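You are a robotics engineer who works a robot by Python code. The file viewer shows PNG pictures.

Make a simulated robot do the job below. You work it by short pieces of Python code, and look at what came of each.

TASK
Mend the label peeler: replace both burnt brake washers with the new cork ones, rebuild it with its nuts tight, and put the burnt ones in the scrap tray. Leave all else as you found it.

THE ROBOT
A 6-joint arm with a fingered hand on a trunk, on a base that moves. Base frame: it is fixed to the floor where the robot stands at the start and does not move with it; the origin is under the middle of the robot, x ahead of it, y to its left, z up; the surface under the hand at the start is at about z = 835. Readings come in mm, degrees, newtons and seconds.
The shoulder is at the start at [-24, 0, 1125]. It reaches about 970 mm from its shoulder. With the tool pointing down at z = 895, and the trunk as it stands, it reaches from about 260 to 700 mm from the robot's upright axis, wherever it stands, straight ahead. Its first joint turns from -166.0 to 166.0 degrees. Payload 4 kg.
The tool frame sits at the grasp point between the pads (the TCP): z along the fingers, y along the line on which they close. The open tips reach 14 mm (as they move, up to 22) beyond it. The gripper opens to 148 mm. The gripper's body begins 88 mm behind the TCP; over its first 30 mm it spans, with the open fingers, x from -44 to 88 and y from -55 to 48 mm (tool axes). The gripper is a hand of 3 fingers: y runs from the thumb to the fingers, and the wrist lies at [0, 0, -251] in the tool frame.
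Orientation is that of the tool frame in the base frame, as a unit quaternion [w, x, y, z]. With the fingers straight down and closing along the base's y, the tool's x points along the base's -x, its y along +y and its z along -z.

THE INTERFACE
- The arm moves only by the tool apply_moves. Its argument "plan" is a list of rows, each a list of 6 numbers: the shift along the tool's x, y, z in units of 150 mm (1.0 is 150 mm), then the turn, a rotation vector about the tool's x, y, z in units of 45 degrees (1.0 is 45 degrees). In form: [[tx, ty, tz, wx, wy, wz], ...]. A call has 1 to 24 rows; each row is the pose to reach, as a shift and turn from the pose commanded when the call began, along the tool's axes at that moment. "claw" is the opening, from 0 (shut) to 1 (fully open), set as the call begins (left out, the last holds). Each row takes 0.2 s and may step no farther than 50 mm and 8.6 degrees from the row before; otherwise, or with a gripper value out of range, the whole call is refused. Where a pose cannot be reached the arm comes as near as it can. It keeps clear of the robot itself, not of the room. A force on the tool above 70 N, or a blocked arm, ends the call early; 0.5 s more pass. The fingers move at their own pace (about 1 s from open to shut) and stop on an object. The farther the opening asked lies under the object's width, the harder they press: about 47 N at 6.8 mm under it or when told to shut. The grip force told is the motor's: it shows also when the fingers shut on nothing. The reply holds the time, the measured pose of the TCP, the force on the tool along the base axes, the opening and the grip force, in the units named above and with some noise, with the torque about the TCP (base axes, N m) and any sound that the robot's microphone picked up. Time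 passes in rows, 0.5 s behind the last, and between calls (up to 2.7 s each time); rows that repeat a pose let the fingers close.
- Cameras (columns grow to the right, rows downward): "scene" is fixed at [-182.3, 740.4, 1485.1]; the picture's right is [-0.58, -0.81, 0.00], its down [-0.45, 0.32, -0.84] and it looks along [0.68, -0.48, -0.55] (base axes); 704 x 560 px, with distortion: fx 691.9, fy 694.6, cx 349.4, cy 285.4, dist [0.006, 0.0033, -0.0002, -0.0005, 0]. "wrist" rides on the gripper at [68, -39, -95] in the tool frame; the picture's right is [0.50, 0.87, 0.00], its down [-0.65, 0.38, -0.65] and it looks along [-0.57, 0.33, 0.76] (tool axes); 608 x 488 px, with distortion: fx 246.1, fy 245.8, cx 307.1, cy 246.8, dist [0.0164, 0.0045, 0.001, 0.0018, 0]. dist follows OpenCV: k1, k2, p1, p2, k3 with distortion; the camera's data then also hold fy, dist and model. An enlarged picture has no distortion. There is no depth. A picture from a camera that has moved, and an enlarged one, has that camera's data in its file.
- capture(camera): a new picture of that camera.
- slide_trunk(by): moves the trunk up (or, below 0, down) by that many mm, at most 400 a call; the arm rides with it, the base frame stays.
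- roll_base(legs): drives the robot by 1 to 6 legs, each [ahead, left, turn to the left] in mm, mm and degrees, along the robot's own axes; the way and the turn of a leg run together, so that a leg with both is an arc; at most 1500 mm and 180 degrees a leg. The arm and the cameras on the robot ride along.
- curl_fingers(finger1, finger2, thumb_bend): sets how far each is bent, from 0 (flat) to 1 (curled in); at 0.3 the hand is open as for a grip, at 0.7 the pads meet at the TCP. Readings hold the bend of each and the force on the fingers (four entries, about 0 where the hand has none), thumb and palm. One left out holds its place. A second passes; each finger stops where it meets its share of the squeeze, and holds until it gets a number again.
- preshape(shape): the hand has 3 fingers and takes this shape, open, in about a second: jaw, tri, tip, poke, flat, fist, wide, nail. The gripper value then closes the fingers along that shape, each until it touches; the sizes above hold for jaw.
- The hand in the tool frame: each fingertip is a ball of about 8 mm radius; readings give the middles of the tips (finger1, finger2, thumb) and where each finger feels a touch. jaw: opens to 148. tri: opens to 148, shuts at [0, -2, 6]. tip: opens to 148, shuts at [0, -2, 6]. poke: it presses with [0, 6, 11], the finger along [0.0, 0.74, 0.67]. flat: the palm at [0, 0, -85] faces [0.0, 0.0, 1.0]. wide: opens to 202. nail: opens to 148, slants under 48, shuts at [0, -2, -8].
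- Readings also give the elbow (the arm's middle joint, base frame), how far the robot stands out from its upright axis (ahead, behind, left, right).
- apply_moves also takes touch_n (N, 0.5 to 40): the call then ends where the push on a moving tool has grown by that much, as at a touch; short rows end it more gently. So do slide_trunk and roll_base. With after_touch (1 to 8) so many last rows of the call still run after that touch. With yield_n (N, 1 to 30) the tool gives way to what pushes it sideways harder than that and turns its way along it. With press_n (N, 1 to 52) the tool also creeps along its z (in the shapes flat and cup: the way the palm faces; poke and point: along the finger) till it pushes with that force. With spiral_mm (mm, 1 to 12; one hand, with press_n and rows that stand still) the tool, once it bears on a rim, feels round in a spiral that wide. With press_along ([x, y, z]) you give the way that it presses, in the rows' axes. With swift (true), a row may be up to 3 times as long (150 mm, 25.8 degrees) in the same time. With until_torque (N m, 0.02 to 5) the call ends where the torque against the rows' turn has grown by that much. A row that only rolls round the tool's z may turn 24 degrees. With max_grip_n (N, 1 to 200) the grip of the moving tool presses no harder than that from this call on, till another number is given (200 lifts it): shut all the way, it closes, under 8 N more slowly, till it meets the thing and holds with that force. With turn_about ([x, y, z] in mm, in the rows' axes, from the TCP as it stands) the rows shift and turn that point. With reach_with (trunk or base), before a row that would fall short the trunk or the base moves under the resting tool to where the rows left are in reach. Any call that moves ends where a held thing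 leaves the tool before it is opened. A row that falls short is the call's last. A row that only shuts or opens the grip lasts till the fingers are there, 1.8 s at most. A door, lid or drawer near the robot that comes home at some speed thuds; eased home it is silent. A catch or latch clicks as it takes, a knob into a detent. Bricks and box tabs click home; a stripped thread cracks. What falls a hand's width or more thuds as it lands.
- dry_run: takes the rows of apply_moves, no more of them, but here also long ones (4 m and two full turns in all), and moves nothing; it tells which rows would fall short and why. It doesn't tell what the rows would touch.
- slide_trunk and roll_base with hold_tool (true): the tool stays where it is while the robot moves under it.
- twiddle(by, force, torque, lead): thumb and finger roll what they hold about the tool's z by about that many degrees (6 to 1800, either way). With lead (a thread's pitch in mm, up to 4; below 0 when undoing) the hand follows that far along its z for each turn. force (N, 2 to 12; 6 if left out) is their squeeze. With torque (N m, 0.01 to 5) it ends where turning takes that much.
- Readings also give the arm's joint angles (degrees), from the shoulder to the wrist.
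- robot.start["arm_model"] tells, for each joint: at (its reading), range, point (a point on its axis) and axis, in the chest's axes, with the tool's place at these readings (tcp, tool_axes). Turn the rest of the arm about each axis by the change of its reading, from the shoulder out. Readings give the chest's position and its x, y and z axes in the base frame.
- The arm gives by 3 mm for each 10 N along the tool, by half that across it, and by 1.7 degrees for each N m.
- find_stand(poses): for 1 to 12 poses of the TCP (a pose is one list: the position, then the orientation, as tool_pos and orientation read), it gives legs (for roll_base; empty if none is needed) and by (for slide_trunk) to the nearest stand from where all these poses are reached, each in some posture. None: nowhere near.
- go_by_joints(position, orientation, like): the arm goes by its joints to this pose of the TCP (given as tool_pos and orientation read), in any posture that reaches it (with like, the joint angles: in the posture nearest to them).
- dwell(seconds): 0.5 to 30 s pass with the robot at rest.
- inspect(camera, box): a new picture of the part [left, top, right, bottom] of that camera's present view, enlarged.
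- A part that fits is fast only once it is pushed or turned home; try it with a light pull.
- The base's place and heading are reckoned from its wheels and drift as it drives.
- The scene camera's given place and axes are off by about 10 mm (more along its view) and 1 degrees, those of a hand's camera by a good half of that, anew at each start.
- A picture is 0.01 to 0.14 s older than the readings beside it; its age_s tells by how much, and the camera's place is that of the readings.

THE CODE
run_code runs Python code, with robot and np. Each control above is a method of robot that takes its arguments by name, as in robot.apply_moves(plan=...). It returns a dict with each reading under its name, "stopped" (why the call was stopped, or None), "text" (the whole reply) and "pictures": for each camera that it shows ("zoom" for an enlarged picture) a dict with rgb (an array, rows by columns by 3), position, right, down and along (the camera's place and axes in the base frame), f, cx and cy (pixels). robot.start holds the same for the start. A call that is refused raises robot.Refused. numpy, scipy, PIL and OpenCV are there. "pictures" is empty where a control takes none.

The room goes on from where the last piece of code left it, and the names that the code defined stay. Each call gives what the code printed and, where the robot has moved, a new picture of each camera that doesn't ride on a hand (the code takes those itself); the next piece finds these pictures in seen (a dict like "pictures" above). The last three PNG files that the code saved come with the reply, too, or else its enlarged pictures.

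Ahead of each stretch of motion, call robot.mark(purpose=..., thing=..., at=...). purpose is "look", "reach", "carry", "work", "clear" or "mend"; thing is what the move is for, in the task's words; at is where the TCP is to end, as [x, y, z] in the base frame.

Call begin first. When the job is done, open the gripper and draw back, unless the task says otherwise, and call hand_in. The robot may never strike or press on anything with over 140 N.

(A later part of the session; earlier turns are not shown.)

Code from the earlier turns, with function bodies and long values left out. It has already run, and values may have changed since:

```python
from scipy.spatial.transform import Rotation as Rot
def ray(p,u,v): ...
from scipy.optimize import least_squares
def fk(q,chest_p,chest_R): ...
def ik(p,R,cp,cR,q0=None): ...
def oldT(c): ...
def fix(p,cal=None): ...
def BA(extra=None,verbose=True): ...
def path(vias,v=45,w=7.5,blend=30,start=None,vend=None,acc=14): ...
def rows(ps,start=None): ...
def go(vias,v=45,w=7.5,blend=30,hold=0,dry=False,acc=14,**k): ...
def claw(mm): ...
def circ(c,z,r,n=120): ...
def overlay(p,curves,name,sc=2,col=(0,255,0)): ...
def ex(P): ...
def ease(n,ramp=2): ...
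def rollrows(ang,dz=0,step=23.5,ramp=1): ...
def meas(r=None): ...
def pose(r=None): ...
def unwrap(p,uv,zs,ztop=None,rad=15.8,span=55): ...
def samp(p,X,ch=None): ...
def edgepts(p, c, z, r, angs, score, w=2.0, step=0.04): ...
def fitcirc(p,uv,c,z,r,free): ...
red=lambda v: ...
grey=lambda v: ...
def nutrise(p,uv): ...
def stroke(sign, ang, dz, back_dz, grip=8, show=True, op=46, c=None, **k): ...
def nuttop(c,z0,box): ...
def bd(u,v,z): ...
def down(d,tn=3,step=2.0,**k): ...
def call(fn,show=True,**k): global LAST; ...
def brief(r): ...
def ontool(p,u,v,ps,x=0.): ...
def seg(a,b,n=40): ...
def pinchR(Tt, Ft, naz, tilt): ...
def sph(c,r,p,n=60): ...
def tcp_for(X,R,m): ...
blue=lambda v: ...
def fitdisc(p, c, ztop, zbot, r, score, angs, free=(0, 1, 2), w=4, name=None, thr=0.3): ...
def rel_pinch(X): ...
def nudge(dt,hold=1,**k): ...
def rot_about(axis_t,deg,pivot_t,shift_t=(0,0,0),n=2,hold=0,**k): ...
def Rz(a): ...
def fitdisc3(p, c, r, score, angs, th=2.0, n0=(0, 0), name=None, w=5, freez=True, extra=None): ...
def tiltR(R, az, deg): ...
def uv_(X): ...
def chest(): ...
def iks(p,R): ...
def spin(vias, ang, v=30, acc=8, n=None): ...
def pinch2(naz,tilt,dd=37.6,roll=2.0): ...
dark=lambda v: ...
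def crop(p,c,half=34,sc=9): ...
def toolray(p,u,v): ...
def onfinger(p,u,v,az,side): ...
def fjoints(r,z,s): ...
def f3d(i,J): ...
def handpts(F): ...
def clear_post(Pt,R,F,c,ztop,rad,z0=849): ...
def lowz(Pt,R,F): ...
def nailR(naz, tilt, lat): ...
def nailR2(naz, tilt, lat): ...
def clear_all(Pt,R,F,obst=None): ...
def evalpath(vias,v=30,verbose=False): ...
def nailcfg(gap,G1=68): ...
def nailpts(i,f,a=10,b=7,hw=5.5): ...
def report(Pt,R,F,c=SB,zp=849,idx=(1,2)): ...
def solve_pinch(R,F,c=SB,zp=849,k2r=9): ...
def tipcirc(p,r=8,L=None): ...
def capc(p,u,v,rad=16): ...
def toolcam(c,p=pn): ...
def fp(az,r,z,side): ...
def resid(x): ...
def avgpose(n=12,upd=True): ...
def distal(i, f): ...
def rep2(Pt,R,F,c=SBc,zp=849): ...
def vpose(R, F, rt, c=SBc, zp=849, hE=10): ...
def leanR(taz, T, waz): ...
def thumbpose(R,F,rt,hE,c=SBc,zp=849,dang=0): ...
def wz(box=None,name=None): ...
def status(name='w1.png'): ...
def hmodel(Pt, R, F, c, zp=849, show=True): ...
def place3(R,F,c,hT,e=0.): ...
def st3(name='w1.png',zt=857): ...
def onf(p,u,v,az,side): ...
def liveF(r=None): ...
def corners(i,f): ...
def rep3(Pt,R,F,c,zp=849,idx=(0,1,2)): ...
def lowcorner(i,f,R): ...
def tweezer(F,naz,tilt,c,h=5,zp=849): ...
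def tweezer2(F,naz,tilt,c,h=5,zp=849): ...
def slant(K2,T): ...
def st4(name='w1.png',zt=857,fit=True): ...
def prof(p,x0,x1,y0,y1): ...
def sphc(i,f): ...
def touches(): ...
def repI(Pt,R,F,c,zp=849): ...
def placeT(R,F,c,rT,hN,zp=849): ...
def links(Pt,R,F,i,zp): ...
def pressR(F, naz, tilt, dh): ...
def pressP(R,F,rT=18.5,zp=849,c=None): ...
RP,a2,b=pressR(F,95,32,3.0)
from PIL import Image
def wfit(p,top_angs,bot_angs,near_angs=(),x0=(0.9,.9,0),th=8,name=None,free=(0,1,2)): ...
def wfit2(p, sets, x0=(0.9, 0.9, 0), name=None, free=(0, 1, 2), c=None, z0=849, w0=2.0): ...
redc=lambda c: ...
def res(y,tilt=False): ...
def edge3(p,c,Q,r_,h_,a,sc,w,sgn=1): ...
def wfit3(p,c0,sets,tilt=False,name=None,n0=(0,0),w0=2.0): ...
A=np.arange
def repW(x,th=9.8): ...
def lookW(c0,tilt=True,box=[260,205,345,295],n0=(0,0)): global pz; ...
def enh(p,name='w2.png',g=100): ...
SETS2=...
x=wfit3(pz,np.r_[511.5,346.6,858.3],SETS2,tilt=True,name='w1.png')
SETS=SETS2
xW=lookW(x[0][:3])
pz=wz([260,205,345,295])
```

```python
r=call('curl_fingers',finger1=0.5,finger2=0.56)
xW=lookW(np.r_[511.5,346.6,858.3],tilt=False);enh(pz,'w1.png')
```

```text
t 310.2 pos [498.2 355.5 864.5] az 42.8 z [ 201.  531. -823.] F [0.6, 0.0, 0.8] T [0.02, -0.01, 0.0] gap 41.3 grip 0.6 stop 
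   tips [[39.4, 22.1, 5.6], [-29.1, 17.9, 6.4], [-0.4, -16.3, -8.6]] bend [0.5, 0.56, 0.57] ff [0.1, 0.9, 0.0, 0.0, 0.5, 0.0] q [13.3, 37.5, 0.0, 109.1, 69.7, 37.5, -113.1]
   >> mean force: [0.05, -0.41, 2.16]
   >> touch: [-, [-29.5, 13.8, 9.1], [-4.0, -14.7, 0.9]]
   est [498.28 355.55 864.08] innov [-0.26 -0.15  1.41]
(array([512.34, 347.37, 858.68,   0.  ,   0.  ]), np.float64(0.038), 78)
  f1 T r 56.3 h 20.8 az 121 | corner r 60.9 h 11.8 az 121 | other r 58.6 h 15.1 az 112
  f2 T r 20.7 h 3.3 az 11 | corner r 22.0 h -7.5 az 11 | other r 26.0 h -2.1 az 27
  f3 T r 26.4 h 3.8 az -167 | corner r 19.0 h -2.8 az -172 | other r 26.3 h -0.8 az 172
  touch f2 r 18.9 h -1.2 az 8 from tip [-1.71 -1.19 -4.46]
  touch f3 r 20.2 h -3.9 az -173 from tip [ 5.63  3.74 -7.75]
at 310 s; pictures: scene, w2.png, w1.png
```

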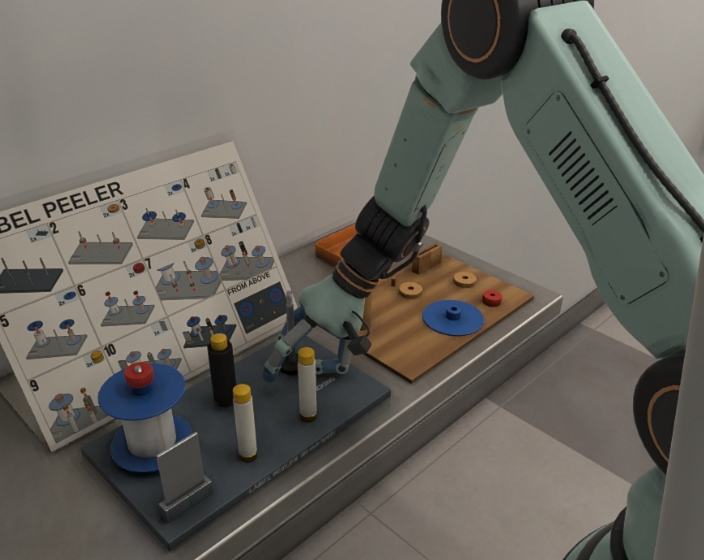

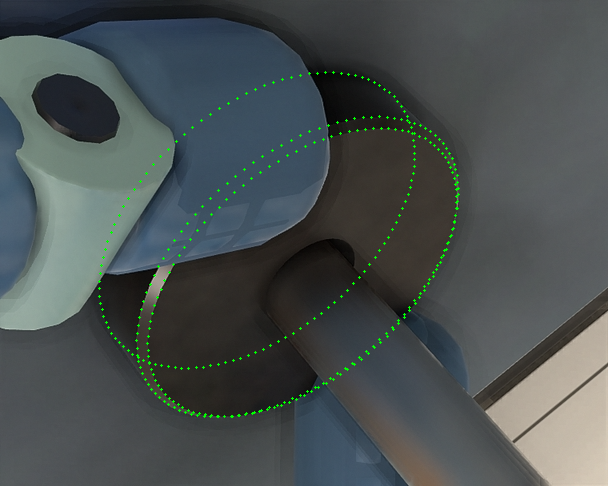

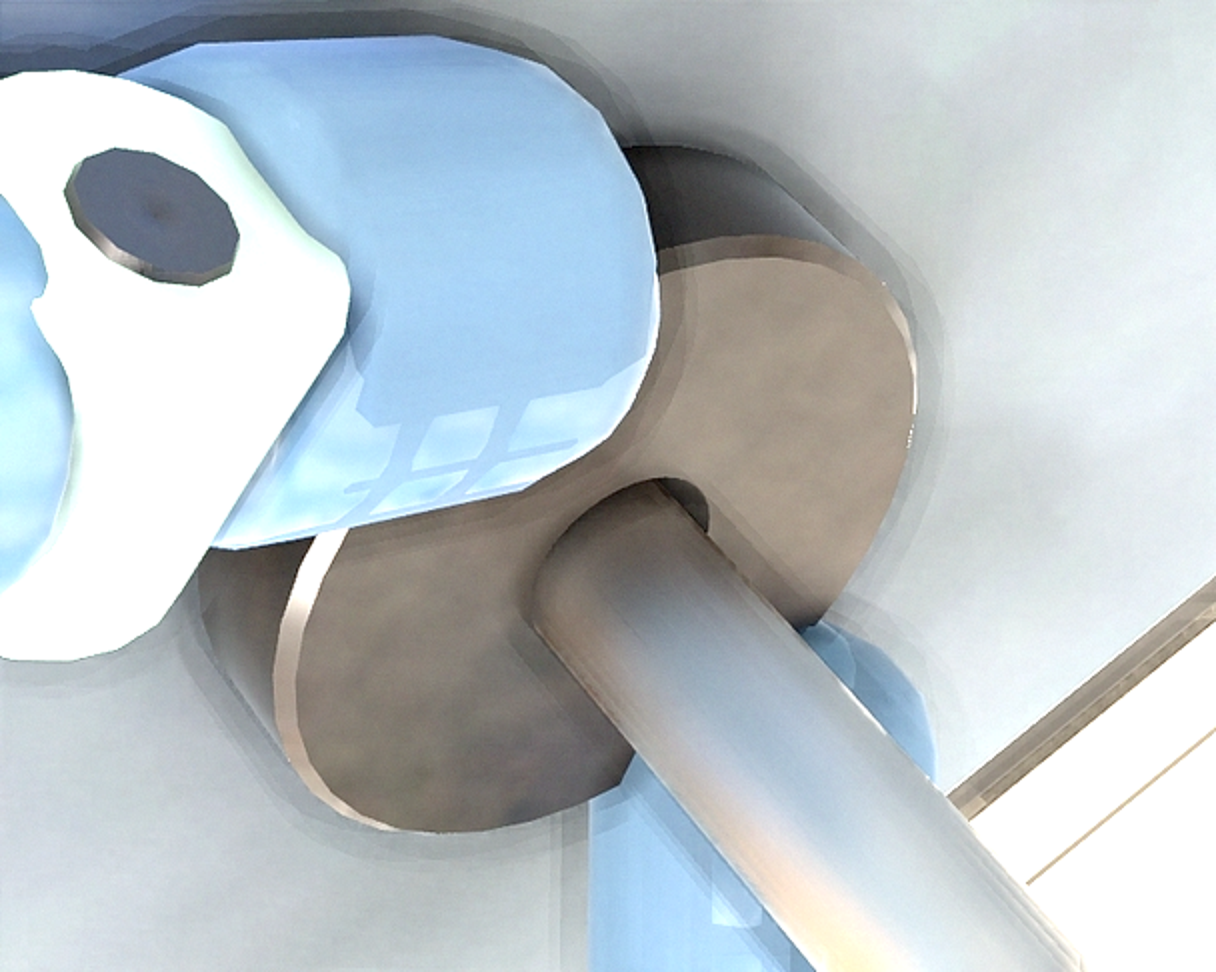

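```python
P_,R_=pose();piv=P_+R_@np.array([-4.1,-15.0,1.0]);ux=np.array([np.cos(np.radians(8)),np.sin(np.radians(8)),0]);uy=np.array([-ux[1],ux[0],0])
Q=Rot.from_rotvec(-uy*np.radians(6)).as_matrix()
P2=piv+Q@(P_-piv)+ux*1.0-uy*2.0;R2=Q@R_
SL=[31,39,40]
print(P2,clear_post(P2,R2,liveF(),[512,347],978,4.2),clear_all(P2,R2,liveF()))
r=go([(P2,R2)],v=10,w=3,hold=1)
r=call('curl_fingers',finger1=0.5,finger2=0.585)
xW=lookW(np.r_[512,347,858.6],tilt=False);enh(pz,'w1.png')
```

```text
[498.51 353.56 864.81] {'f1': 37.8, 'f2': 8.3, 'f3': 13.5, 'palm': 14.3, 'cam': 95.8} [29.1, 94.5, 38.8, 66.9]
t 311.2 pos [498.5 352.8 862.7] az 45.1 z [ 282.  545. -790.] F [-1.2, 0.2, 0.8] T [0.0, -0.03, 0.0] gap 40.9 grip 0.4 stop 
   tips [[39.4, 22.1, 5.6], [-29.2, 17.0, 5.8], [-0.4, -16.3, -8.6]] bend [0.5, 0.56, 0.57] ff [0.0, 0.1, 0.0, 0.1, 0.7, 0.0] q [14.1, 37.1, 0.0, 112.9, 81.6, 36.9, -128.2]
   >> touch: [-, -, [-5.7, -15.0, 1.0]]
   est [498.5  353.03 863.33] innov [-0.01 -0.76 -2.11]
t 312.3 pos [498.6 353.  864.6] az 45.1 z [ 282.  545. -790.] F [0.2, -0.1, 1.0] T [-0.04, -0.06, -0.02] gap 41.6 grip 3.6 stop 
   tips [[39.4, 22.1, 5.6], [-26.2, 15.3, 6.5], [-0.4, -16.3, -8.6]] bend [0.5, 0.58, 0.56] ff [0.0, 4.0, 0.0, 0.0, 2.3, 0.0] q [14.1, 37.1, 0.0, 112.9, 81.7, 36.9, -128.2]
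   >> mean force: [-0.44, -0.18, 1.11]
   >> touch: [-, [-27.1, 11.3, 11.8], [-4.6, -14.8, 1.1]]
   est [498.54 353.02 863.84] innov [ 0.1  -0.03  1.27]
(array([513.02, 346.11, 858.01,   0.  ,   0.  ]), np.float64(0.045), 78)
  f1 T r 56.1 h 20.4 az 123 | corner r 60.2 h 11.2 az 122 | other r 57.8 h 15.4 az 114
  f2 T r 16.6 h 6.0 az 11 | corner r 17.7 h -4.4 az 14 | other r 21.8 h 1.3 az 34
  f3 T r 26.8 h 2.9 az -164 | corner r 19.5 h -4.1 az -167 | other r 26.5 h -2.7 az 176
  touch f2 r 16.5 h -0.7 az 11 from tip [-0.07  0.05 -6.7 ]
  touch f3 r 19.4 h -4.5 az -169 from tip [ 6.85  3.55 -7.39]
at 312 s; pictures: scene, w2.png, w1.png
```

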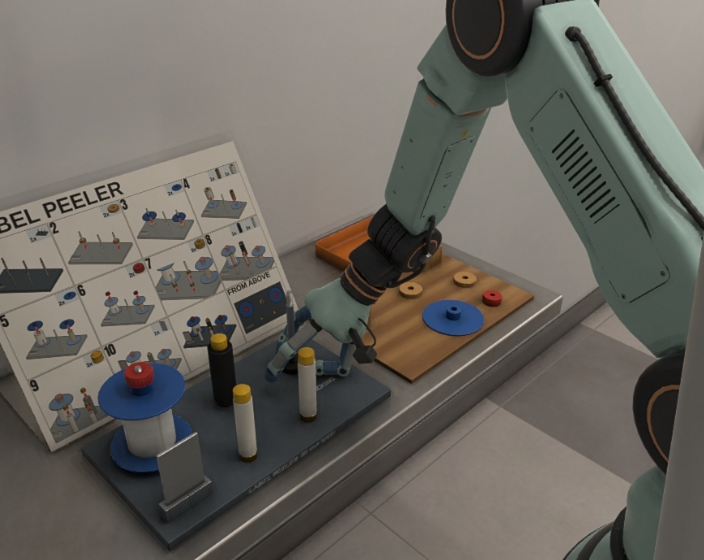

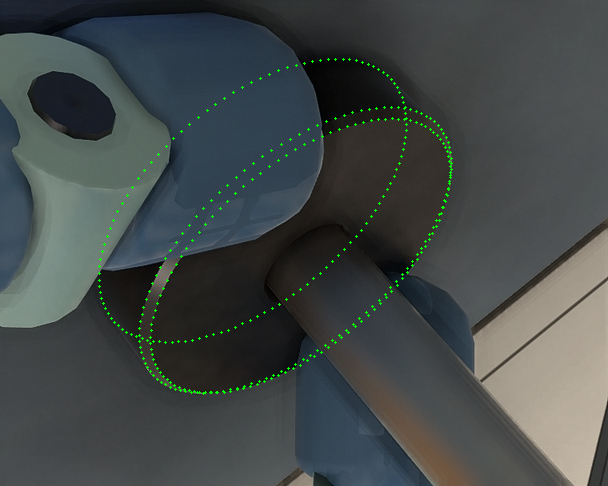

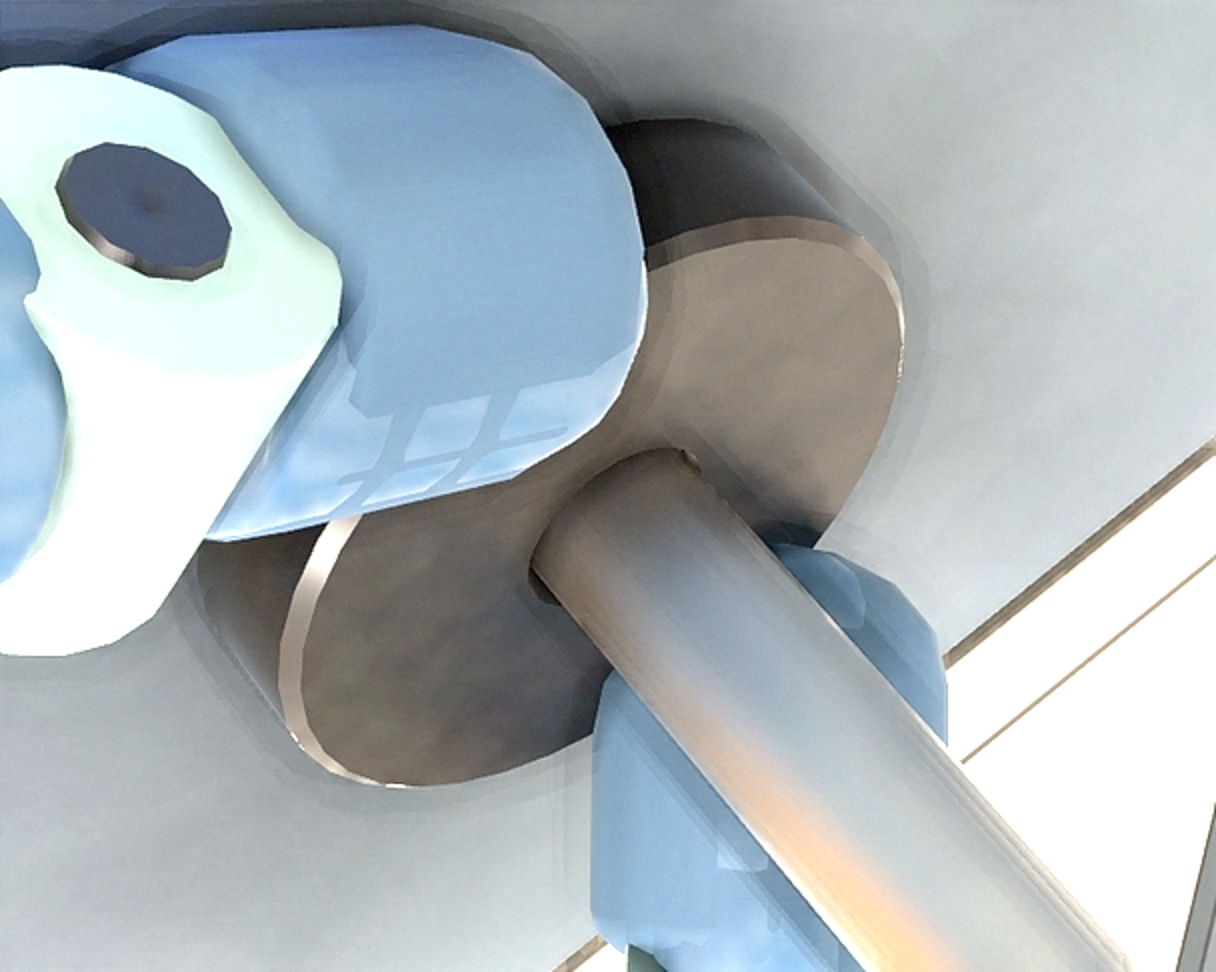

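```python
robot.mark(purpose='carry',thing='burnt brake washer from the backing spindle',at=[498,353,884])
P_,R_=pose()
r=go([(P_+[-0.2,0,20],R_)],v=12,w=3,acc=6,hold=0)
pz=wz([260,205,345,295]);enh(pz,'w1.png')
try:
    x=wfit3(pz,np.r_[513,346.1,877],SETS,tilt=True,name='w2.png');print(x);repW(x[0])
except Exception as e: print(e)
```

```text
t 313.2 pos [497.4 354.  884. ] az 45.1 z [ 282.  545. -790.] F [-0.8, -0.1, -0.3] T [0.0, -0.01, 0.05] gap 41.5 grip 2.9 stop 
   tips [[39.4, 22.1, 5.6], [-27.0, 14.0, 6.8], [-0.5, -16.9, -6.0]] bend [0.5, 0.58, 0.56] ff [0.1, 3.2, 0.0, 0.0, 2.8, 0.1] q [14.2, 34.4, 0.0, 113.3, 78.7, 37.3, -124.5]
   >> touch: [-, [-28.2, 8.5, 13.8], [-5.3, -15.6, 2.7]]
   est [497.68 353.71 883.95] innov [-0.94  0.98  0.16]
(array([514.99, 348.22, 875.9 ,  -3.38,  -2.87]), np.float64(0.162), 78)
  f1 T r 54.6 h 26.9 az 126 | corner r 59.4 h 18.1 az 125 | other r 56.3 h 22.0 az 117
  f2 T r 13.8 h 6.4 az 1 | corner r 14.7 h -2.9 az 13 | other r 18.9 h 3.1 az 34
  f3 T r 29.1 h 3.6 az -164 | corner r 22.1 h -3.5 az -169 | other r 29.1 h -1.4 az 177
  touch f2 r 13.1 h -2.6 az 3 from tip [-0.21 -0.06 -8.98]
  touch f3 r 22.0 h -3.4 az -167 from tip [ 6.91  2.52 -6.8 ]
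at 313 s; pictures: scene, w1.png, w2.png
```

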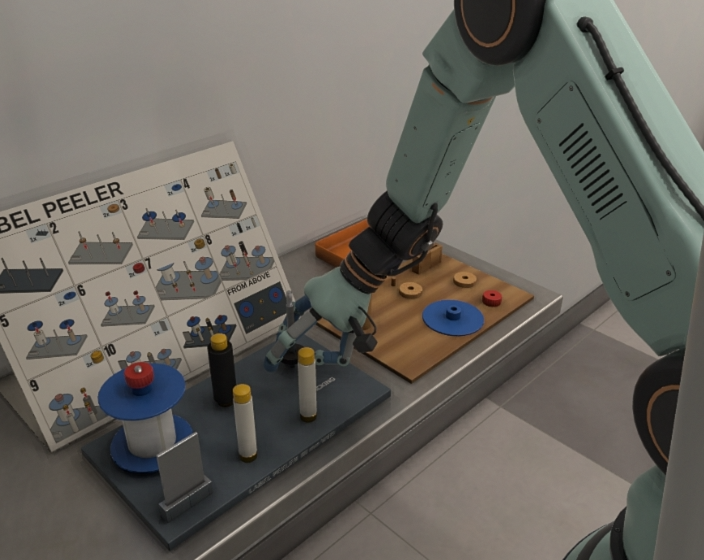

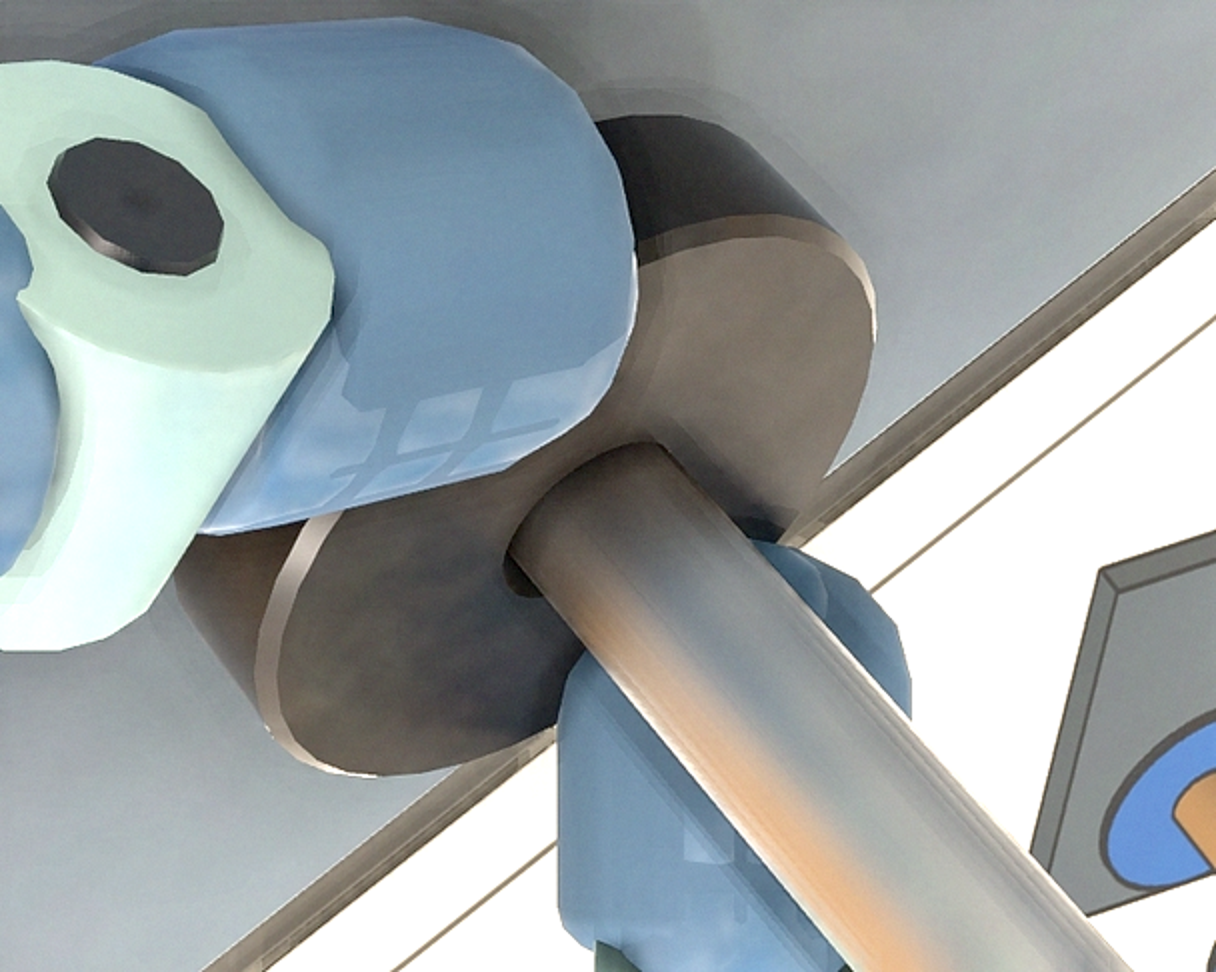

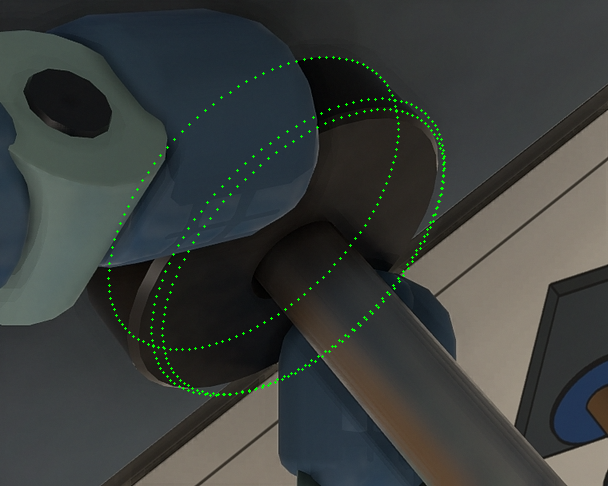

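```python
def handfit(p,T_,C_,B_,c0,sc=2,name=None):
    f=fix(p);o=f['position'];Ds=[np.array([ray(f,u/sc-.25,v/sc-.25)[1] for u,v in S]) for S in (T_,C_,B_)]
    def res(y):
        n=Rot.from_rotvec(np.radians([y[3],y[4],0])).as_matrix()[:,2];out=[]
        for D,r_,h_ in zip(Ds,(19.2,20,20),(0,-.8,-9)):
            t=((y[:3]-o)@n+h_)/(D@n);X=o+D*t[:,None]-y[:3]-h_*n;out.append(np.linalg.norm(X,axis=1)-r_)
        return np.concatenate(out)
    s=least_squares(res,np.r_[c0,0,0]);x=s.x;Q=Rot.from_rotvec(np.radians([x[3],x[4],0])).as_matrix()
    if name: overlay(p,[circ([0,0],h_,r_)@Q.T+x[:3] for r_,h_ in ((19.2,0),(20,-.8),(20,-9))],name,sc=1)
    print(x,np.std(s.fun).round(3));return x
xW=handfit(pz,[(638,267),(690,247),(740,237),(790,238),(830,252),(858,282),(874,345),(865,400),(845,445),(826,478),(787,540),(555,727),(500,752),(440,771),(385,775),(345,511),(315,565),(290,625),(276,690)],
 [(637,243),(685,226),(735,215),(790,215),(825,226),(311,519),(282,570),(262,625),(253,680)],[(597,123),(635,115),(680,114),(720,126),(750,145),(178,545),(174,575)],[512,346,877],name='w2.png')
repW(xW)
```

```text
[512.   346.08 876.81  -0.3    1.82] 0.129
  f1 T r 56.9 h 20.9 az 123 | corner r 60.9 h 11.8 az 122 | other r 58.6 h 16.3 az 114
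  f2 T r 16.4 h 6.7 az 9 | corner r 18.3 h -2.7 az 17 | other r 22.4 h 3.0 az 35
  f3 T r 25.9 h 0.9 az -168 | corner r 18.5 h -5.8 az -172 | other r 26.0 h -4.6 az 172
  touch f2 r 16.5 h -2.3 az 9 from tip [-0.21 -0.06 -8.98]
  touch f3 r 18.4 h -5.7 az -171 from tip [ 6.91  2.52 -6.8 ]
at 313 s; pictures: w2.png
```

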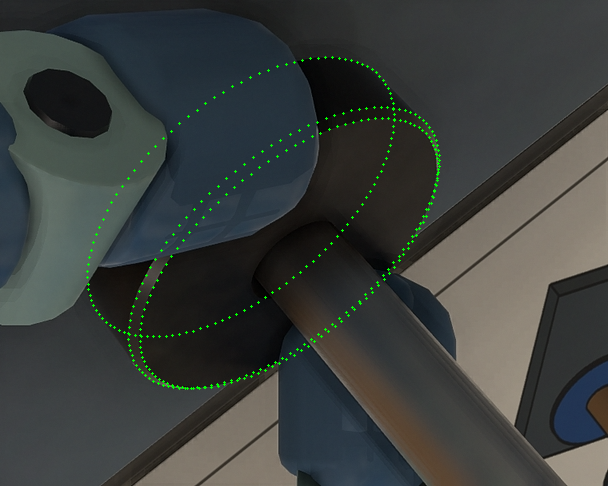

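```python
robot.mark(purpose='carry',thing='burnt brake washer from the backing spindle',at=[497,353,954])
r=call('curl_fingers',finger1=0.5,finger2=0.575)
P_,R_=pose()
pz=wz([260,205,345,295]);enh(pz,'w1.png')
```

```text
t 314.1 pos [497.5 353.9 883.9] az 45.2 z [ 282.  543. -791.] F [-0.8, 0.4, 0.0] T [-0.01, 0.0, 0.04] gap 42.0 grip 0.1 stop 
   tips [[39.4, 22.1, 5.6], [-29.2, 15.2, 5.3], [-0.5, -16.9, -6.0]] bend [0.5, 0.57, 0.56] ff [0.0, 0.0, 0.1, 0.1, 0.1, 0.0] q [14.2, 34.4, 0.0, 113.3, 78.7, 37.3, -124.5]
   >> mean force: [-0.56, 0.08, -0.14]
   est [497.61 353.78 883.93] innov [-0.18  0.19 -0.05]
at 314 s; pictures: scene, w1.png
```

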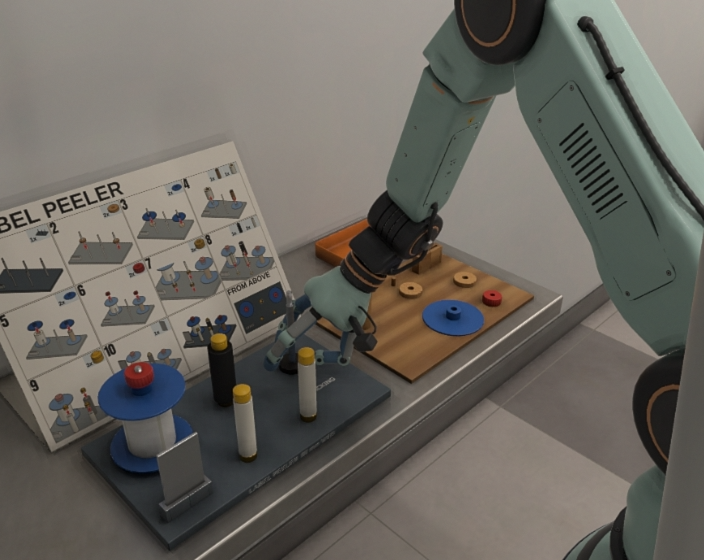

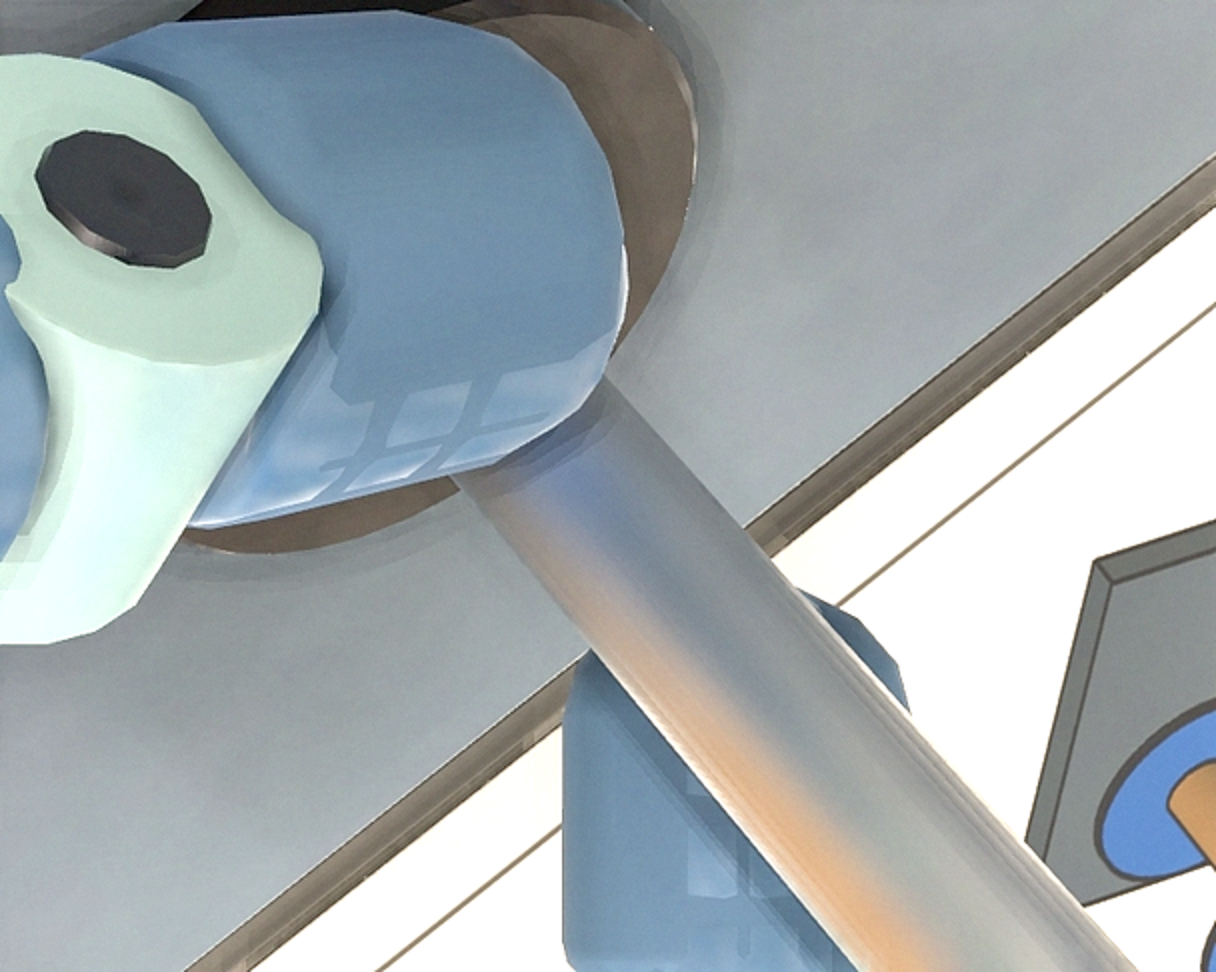

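```python
pz=wz([235,190,345,280],'w1.png')
p0=wz([260,205,345,295])
for side in (10,11):
    K2=onf(p0,61,99,270,side);print(side,K2,slant(K2,(16.9,-6.0)))
cS=np.array([512.0,346.3])
Ct=np.array([-5.0,-15.6,2.7]);T3=np.array([-0.3,-16.9,-6.3])
ux=np.array([np.cos(np.radians(7)),np.sin(np.radians(7)),0]);uy=np.array([-ux[1],ux[0],0])
rotY=lambda d:Rot.from_rotvec(-uy*np.radians(d)).as_matrix()
for tl in (0,3):
  R0=Rot.from_rotvec(ux*np.radians(tl)).as_matrix()@RP
  for d,rc,hT in ((0,21,8),(0,16,8),(-4,16,11),(-8,16,14.5)):
    R=rotY(d)@R0;Pt=np.r_[cS-ux[:2]*rc-(R@Ct)[:2],850.5+hT-(R@T3)[2]];F=[(45,6,31),(43,6,34),(16.9,-6.3,40)]
    print(tl,d,rc,Pt,'lean',np.degrees(np.arccos(-R[2,2])).round(1),'corner from T',R@(Ct-T3),clear_all(Pt,R,F));rep3(Pt,R,F,cS,zp=850.5,idx=(1,2))
```

```text
10 [ 33.31 -21.99] (np.float64(45.73888218486622), np.float64(22.91616743686376))
11 [ 33.48 -23.33] (np.float64(43.724066958001806), np.float64(23.987206364154613))
0 0 21 [496.59 354.39 862.27] lean 34.7 corner from T [ 6.16  2.64 -7.74] [26.6, 95.7, 37.8, 64.1]
  f2 T h 10.0 r 27.3 ball gap -0.4 | low corner h -0.3 r 28.0 az 4 | upper h 5.1 r 31.0 | knuckle h 14.4
  f3 T h 8.1 r 27.7 ball gap -0.3 | low corner h 0.3 r 21.0 az -174 | upper h 2.4 r 28.4 | knuckle h 2.8
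   {'f1': 31.0, 'f2': 14.6, 'f3': 15.0, 'palm': 7.2, 'cam': 89.8}
0 0 16 [501.56 355.   862.27] lean 34.7 corner from T [ 6.16  2.64 -7.74] [25.7, 98.8, 36.1, 61.8]
  f2 T h 10.0 r 32.3 ball gap 4.5 | low corner h -0.3 r 33.0 az 4 | upper h 5.1 r 35.9 | knuckle h 14.4
  f3 T h 8.1 r 22.7 ball gap -5.3 | low corner h 0.3 r 16.0 az -174 | upper h 2.4 r 23.6 | knuckle h 2.8
   {'f1': 26.0, 'f2': 19.6, 'f3': 10.0, 'palm': 4.0, 'cam': 84.8}
0 -4 16 [502.34 355.1  864.35] lean 33.0 corner from T [ 5.61  2.57 -8.17] [25.2, 101.0, 35.6, 60.2]
  f2 T h 9.2 r 32.9 ball gap 4.9 | low corner h -1.1 r 32.8 az 4 | upper h 4.1 r 36.1 | knuckle h 13.1
  f3 T h 11.1 r 22.1 ball gap -4.3 | low corner h 2.9 r 16.0 az -174 | upper h 5.4 r 23.4 | knuckle h 6.8
   {'f1': 19.3, 'f2': 20.2, 'f3': 9.4, 'palm': -0.5, 'cam': 78.5}
0 -8 16 [503.08 355.19 866.91] lean 31.7 corner from T [ 5.03  2.5  -8.56] [25.4, 103.2, 35.1, 59.2]
  f2 T h 8.9 r 33.2 ball gap 5.2 | low corner h -1.4 r 32.4 az 4 | upper h 3.6 r 36.1 | knuckle h 12.2
  f3 T h 14.6 r 21.5 ball gap -1.2 | low corner h 6.0 r 16.0 az -174 | upper h 9.0 r 23.2 | knuckle h 11.2
   {'f1': 12.2, 'f2': 20.5, 'f3': 8.8, 'palm': -4.5, 'cam': 71.8}
3 0 21 [496.67 353.78 862.89] lean 37.4 corner from T [ 6.11  3.04 -7.63] [31.1, 97.7, 39.2, 58.8]
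  f2 T h 10.0 r 27.4 ball gap -0.3 | low corner h -0.3 r 28.0 az 4 | upper h 5.6 r 31.0 | knuckle h 13.6
  f3 T h 8.1 r 27.7 ball gap -0.3 | low corner h 0.4 r 21.0 az -174 | upper h 2.9 r 28.3 | knuckle h 1.9
   {'f1': 30.4, 'f2': 14.7, 'f3': 15.0, 'palm': 11.6, 'cam': 90.4}
3 0 16 [501.63 354.39 862.89] lean 37.4 corner from T [ 6.11  3.04 -7.63] [30.3, 100.8, 37.6, 56.3]
  f2 T h 10.0 r 32.4 ball gap 4.5 | low corner h -0.3 r 33.0 az 4 | upper h 5.6 r 35.9 | knuckle h 13.6
  f3 T h 8.1 r 22.7 ball gap -5.3 | low corner h 0.4 r 16.0 az -174 | upper h 2.9 r 23.5 | knuckle h 1.9
   {'f1': 25.5, 'f2': 19.7, 'f3': 10.0, 'palm': 8.4, 'cam': 85.4}
3 -4 16 [502.45 354.49 864.96] lean 35.8 corner from T [ 5.56  2.97 -8.06] [29.8, 103.1, 37.0, 54.5]
  f2 T h 9.2 r 32.9 ball gap 5.0 | low corner h -1.1 r 32.8 az 4 | upper h 4.5 r 36.1 | knuckle h 12.3
  f3 T h 11.1 r 22.2 ball gap -4.2 | low corner h 3.0 r 16.0 az -174 | upper h 5.9 r 23.3 | knuckle h 5.9
   {'f1': 18.9, 'f2': 20.2, 'f3': 9.5, 'palm': 4.3, 'cam': 79.2}
3 -8 16 [503.23 354.59 867.52] lean 34.6 corner from T [ 4.99  2.9  -8.45] [29.9, 105.4, 36.5, 53.5]
  f2 T h 8.9 r 33.2 ball gap 5.3 | low corner h -1.4 r 32.4 az 4 | upper h 4.0 r 36.1 | knuckle h 11.4
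  f3 T h 14.6 r 21.6 ball gap -1.2 | low corner h 6.1 r 16.0 az -174 | upper h 9.4 r 23.1 | knuckle h 10.4
   {'f1': 12.0, 'f2': 20.5, 'f3': 8.9, 'palm': 0.9, 'cam': 72.5}
at 314 s; pictures: w1.png
```

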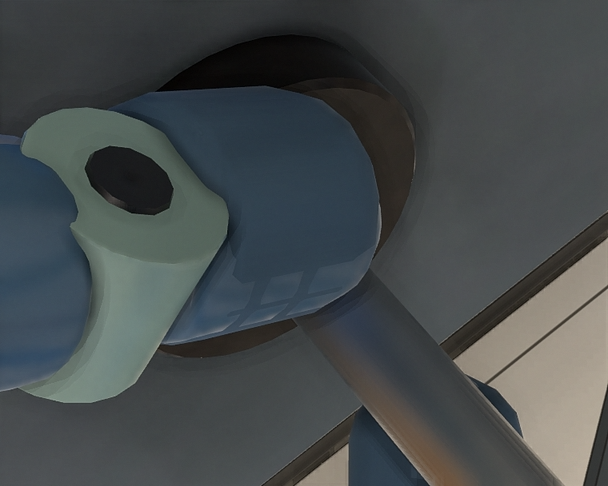

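```python
robot.mark(purpose='mend',thing='burnt brake washer on the backing spindle',at=[496,354,863])
R0=Rot.from_rotvec(ux*np.radians(3)).as_matrix()@RP
def thP(R,rc,hT,zp=850.5,c=None): 
    c=cS if c is None else c
    return np.r_[c-ux[:2]*rc-(R@Ct)[:2],zp+hT-(R@T3)[2]]
r=call('curl_fingers',finger1=0.5,finger2=0.495)
R1=rotY(0.7)@R0
r=go([(thP(R1,21.5,17),R1),(thP(R1,21.5,11),R1)],v=12,w=4,blend=4,acc=6)
r=down(5,2,1.0)
SL=[31,33,43]
xW=lookW(np.r_[512,346.3,858.3],tilt=False)
```

```text
t 315.1 pos [497.5 353.9 883.9] az 45.2 z [ 282.  543. -791.] F [-0.3, 0.2, 0.0] T [0.01, -0.02, 0.0] gap 42.0 grip 0.1 stop 
   tips [[39.4, 22.1, 5.6], [-38.8, 21.0, 5.3], [-0.5, -16.9, -6.0]] bend [0.5, 0.5, 0.56] ff [0.1, 0.0, 0.0, 0.0, 0.1, 0.0] q [14.2, 34.4, 0.0, 113.3, 78.7, 37.3, -124.5]
   >> mean force: [0.15, 0.2, 0.2]
   est [497.57 353.83 883.92] innov [-0.11  0.12 -0.03]
t 316.2 pos [496.9 352.8 865.3] az 41.4 z [ 204.  576. -791.] F [-0.5, -0.2, 0.7] T [-0.02, 0.0, 0.02] gap 42.0 grip 0.1 stop 
   tips [[39.4, 22.1, 5.6], [-41.3, 23.0, 6.1], [-0.5, -16.9, -6.0]] bend [0.5, 0.49, 0.56] ff [0.0, 0.0, 0.0, 0.0, 0.0, 0.0] q [14.9, 38.3, 0.0, 109.1, 72.1, 40.9, -116.0]
   est [496.64 353.07 865.52] innov [ 0.87 -0.9  -0.75]
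t 317.8 pos [496.5 352.8 863.7] az 41.4 z [ 204.  576. -791.] F [0.3, 0.0, 1.1] T [-0.02, -0.02, 0.0] gap 41.8 grip 0.4 stop stopped in row 5: the force on the tool changed by as much as was asked; the commanded pos
   tips [[39.4, 22.1, 5.6], [-40.2, 24.4, 4.5], [0.3, -16.1, -8.4]] bend [0.5, 0.49, 0.56] ff [0.0, 0.0, 0.0, 0.0, 0.5, 0.0] q [14.9, 38.6, 0.0, 109.1, 72.4, 40.7, -116.5]
   >> touch: [-, -, [-5.7, -22.9, -1.7]]
   est [496.5 352.8 863.7] innov None
(array([512.45, 345.55, 859.33,   0.  ,   0.  ]), np.float64(0.04), 78)
  f1 T r 55.8 h 22.0 az 124 | corner r 60.7 h 13.2 az 123 | other r 57.9 h 16.7 az 115
  f2 T r 30.6 h 4.6 az -2 | corner r 31.2 h -6.3 az -1 | other r 33.5 h -0.5 az 12
  f3 T r 28.6 h 2.1 az -167 | corner r 21.2 h -5.2 az -172 | other r 28.4 h -2.9 az 174
  touch f3 r 28.0 h -8.5 az -160 from tip [  1.68  -3.5  -10.59]
at 318 s; pictures: scene, w2.png
```

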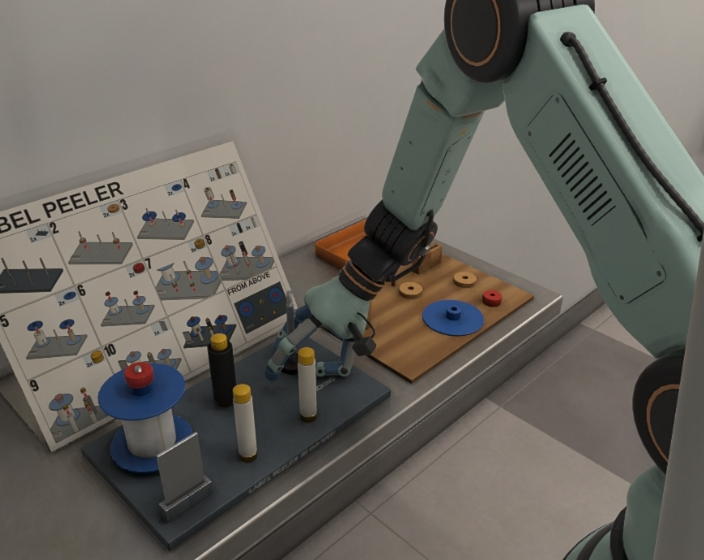

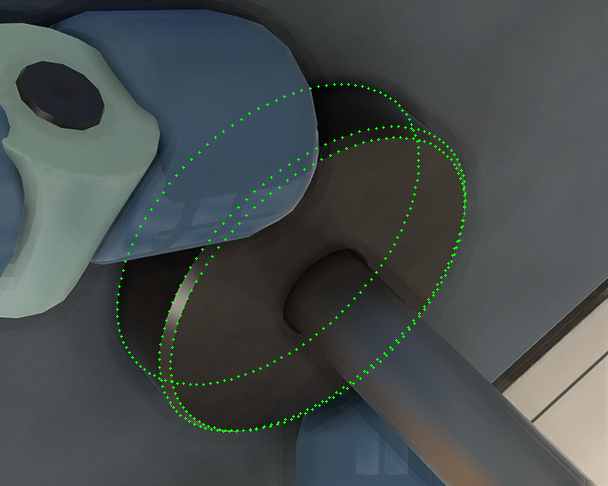

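```python
Cw_t=R2.T@np.array([14.0,-7.3,-6.2])
RA=rotY(7.5)@R0;PA=np.array([511.95,345.5,859.33])-RA@Cw_t
print(PA,pose()[0],clear_post(PA,RA,[(45,6,31),(31,6,39),(16.9,-6.3,42)],[512,345.5],978,4.2))
r=go([(PA,RA)],v=10,w=3.5,hold=1)
r=call('curl_fingers',finger1=0.5,finger2=0.586)
SL=[31,39,42]
xW=lookW(np.r_[512.3,345.5,859.0],tilt=False);enh(pz,'w1.png')
```

```text
[497.8  352.36 865.68] [496.5 352.8 863.7] {'f1': 39.6, 'f2': 4.6, 'f3': 13.4, 'palm': 19.7, 'cam': 98.3}
t 318.7 pos [496.6 353.1 864.8] az 44.6 z [ 294.  582. -758.] F [0.5, 0.3, 0.3] T [-0.02, 0.03, -0.02] gap 42.0 grip 0.5 stop 
   tips [[39.4, 22.1, 5.6], [-40.2, 24.4, 4.5], [-0.4, -17.3, -7.3]] bend [0.5, 0.49, 0.56] ff [0.0, 0.0, 0.1, 0.1, 0.6, 0.1] q [15.5, 37.9, 0.0, 113.2, 84.4, 40.1, -132.0]
   >> touch: [-, -, [-0.7, -66.2, -37.1]]
   est [496.96 352.88 865.06] innov [-1.2   0.74 -0.88]
t 320.0 pos [496.7 352.8 865. ] az 44.5 z [ 295.  584. -756.] F [-0.3, -0.7, 1.3] T [0.02, -0.02, -0.04] gap 41.9 grip 0.1 stop 
   tips [[39.4, 22.1, 5.6], [-29.3, 17.3, 6.9], [-0.4, -17.3, -7.3]] bend [0.5, 0.56, 0.56] ff [0.0, 0.0, 0.1, 0.0, 0.2, 0.0] q [15.5, 37.9, 0.0, 113.2, 84.4, 40.1, -132.0]
   >> mean force: [0.09, 0.02, 0.59]
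   est [496.86 352.85 865.04] innov [-0.26 -0.08 -0.06]
(array([510.49, 345.57, 860.09,   0.  ,   0.  ]), np.float64(0.154), 78)
  f1 T r 55.5 h 21.1 az 123 | corner r 59.9 h 12.2 az 122 | other r 57.5 h 16.7 az 114
  f2 T r 21.0 h 6.0 az 8 | corner r 22.3 h -4.4 az 12 | other r 25.7 h 1.7 az 28
  f3 T r 25.9 h -0.6 az -165 | corner r 18.2 h -7.0 az -170 | other r 25.6 h -5.4 az 174
at 320 s; pictures: scene, w2.png, w1.png
```

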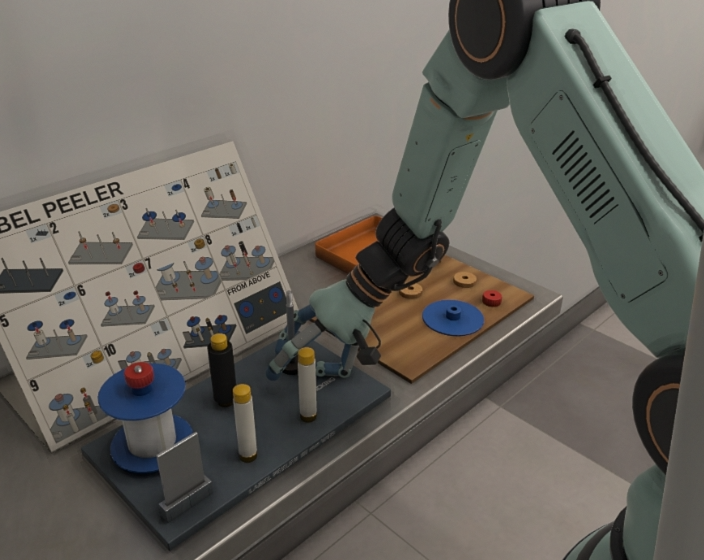

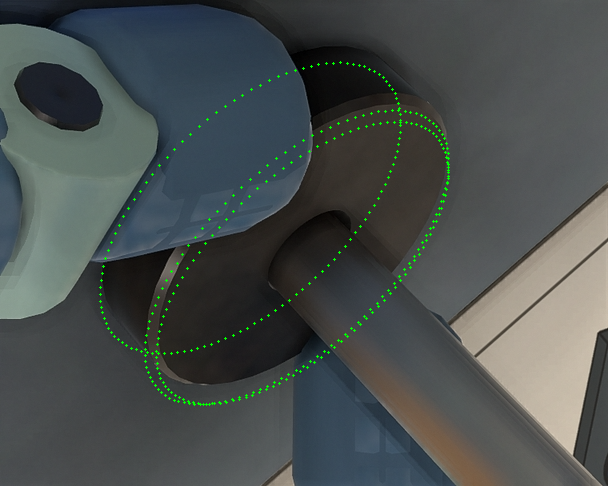

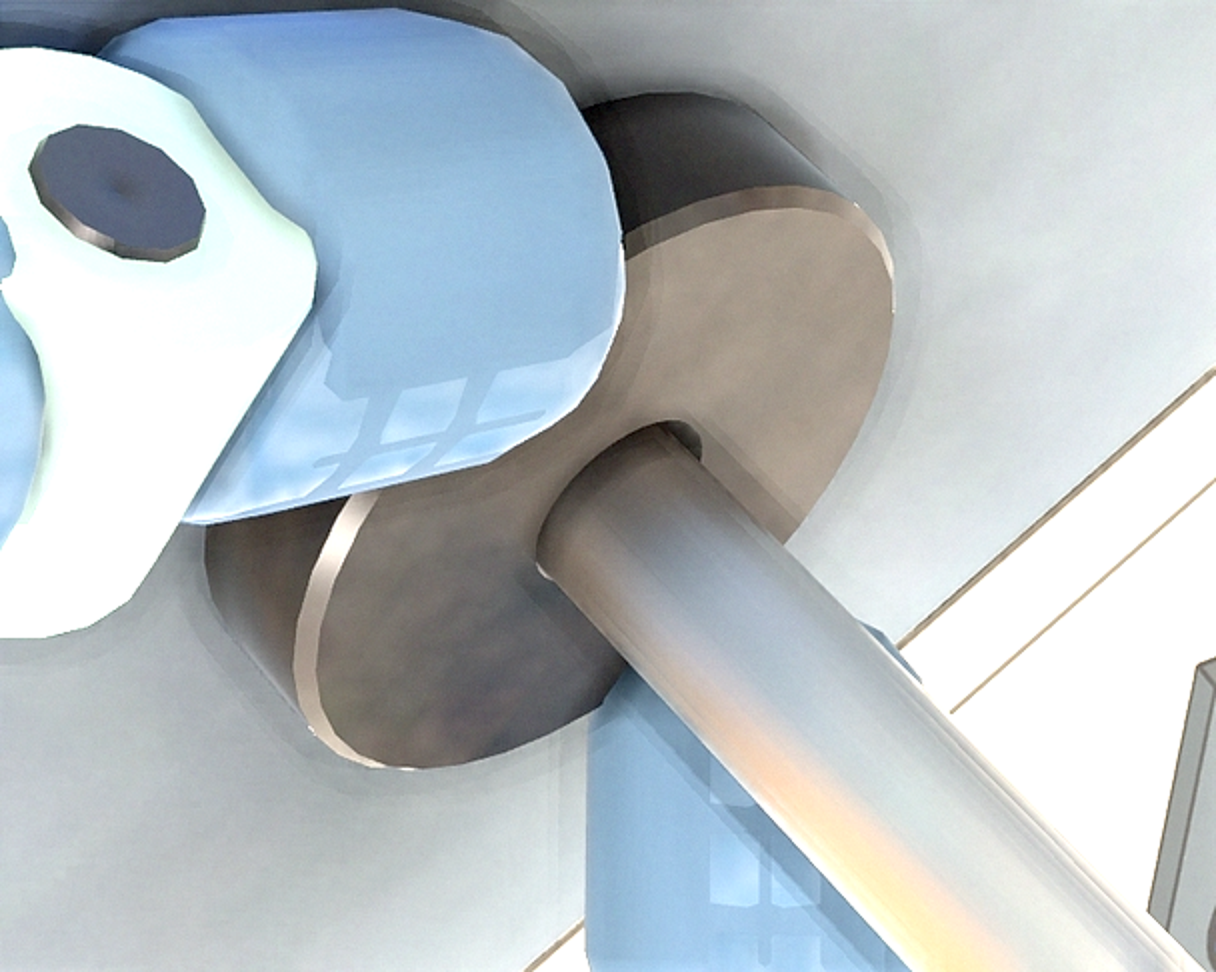

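```python
def wfitR(p,c0,tilt=True,name='w2.png',sets=None):
    best=None
    for d in [(0,0,0),(1.5,0,0),(-1.5,0,0),(0,1.5,0),(0,-1.5,0),(0,0,-1.5),(0,0,1.5),(1.5,0,-1.5),(0,1.5,-1.5),(0,0,-3)]:
        try: x=wfit3(p,np.array(c0)+d,sets or SETS,tilt=tilt,w0=1.6)
        except Exception as e: continue
        if best is None or x[1]<best[1]: best=x
    x=wfit3(p,best[0][:3],sets or SETS,tilt=tilt,n0=best[0][3:],w0=.8,name=name);print(x);return x[0]
x=wfitR(pz,[512,345.5,858.8]);repW(x)
r=call('dwell',seconds=0.5)
pz=wz([260,205,345,295]);xW=wfitR(pz,x[:3]);repW(xW);enh(pz,'w1.png')
```

```text
(array([510.71, 347.03, 858.13,   0.09,   0.31]), np.float64(0.027), 78)
  f1 T r 54.5 h 22.8 az 125 | corner r 58.9 h 13.9 az 123 | other r 56.3 h 18.4 az 115
  f2 T r 20.6 h 8.0 az 4 | corner r 21.9 h -2.3 az 8 | other r 24.8 h 3.7 az 25
  f3 T r 26.5 h 1.3 az -162 | corner r 18.7 h -5.1 az -166 | other r 25.7 h -3.6 az 177
t 320.5 pos [496.6 352.8 865. ] az 44.5 z [ 295.  584. -756.] F [-0.6, -0.4, 1.8] T [0.01, -0.01, -0.03] gap 41.5 grip 0.3 stop 
   tips [[39.4, 22.1, 5.6], [-26.9, 17.8, 5.6], [-0.4, -17.3, -7.3]] bend [0.5, 0.57, 0.56] ff [0.1, 0.1, 0.0, 0.0, 0.3, 0.0] q [15.5, 37.9, 0.0, 113.2, 84.4, 40.1, -132.1]
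   >> mean force: [-0.45, 0.11, 0.6]
   est [496.75 352.83 865.02] innov [-0.26 -0.05 -0.04]
(array([510.88, 347.49, 858.05,   0.02,   0.38]), np.float64(0.033), 78)
  f1 T r 54.3 h 22.9 az 125 | corner r 58.6 h 14.0 az 123 | other r 56.0 h 18.5 az 115
  f2 T r 18.4 h 9.8 az 6 | corner r 19.4 h -1.6 az 7 | other r 22.4 h 4.5 az 26
  f3 T r 26.9 h 1.3 az -161 | corner r 19.1 h -5.1 az -165 | other r 25.9 h -3.6 az 178
at 320 s; pictures: scene, w2.png, w1.png
```

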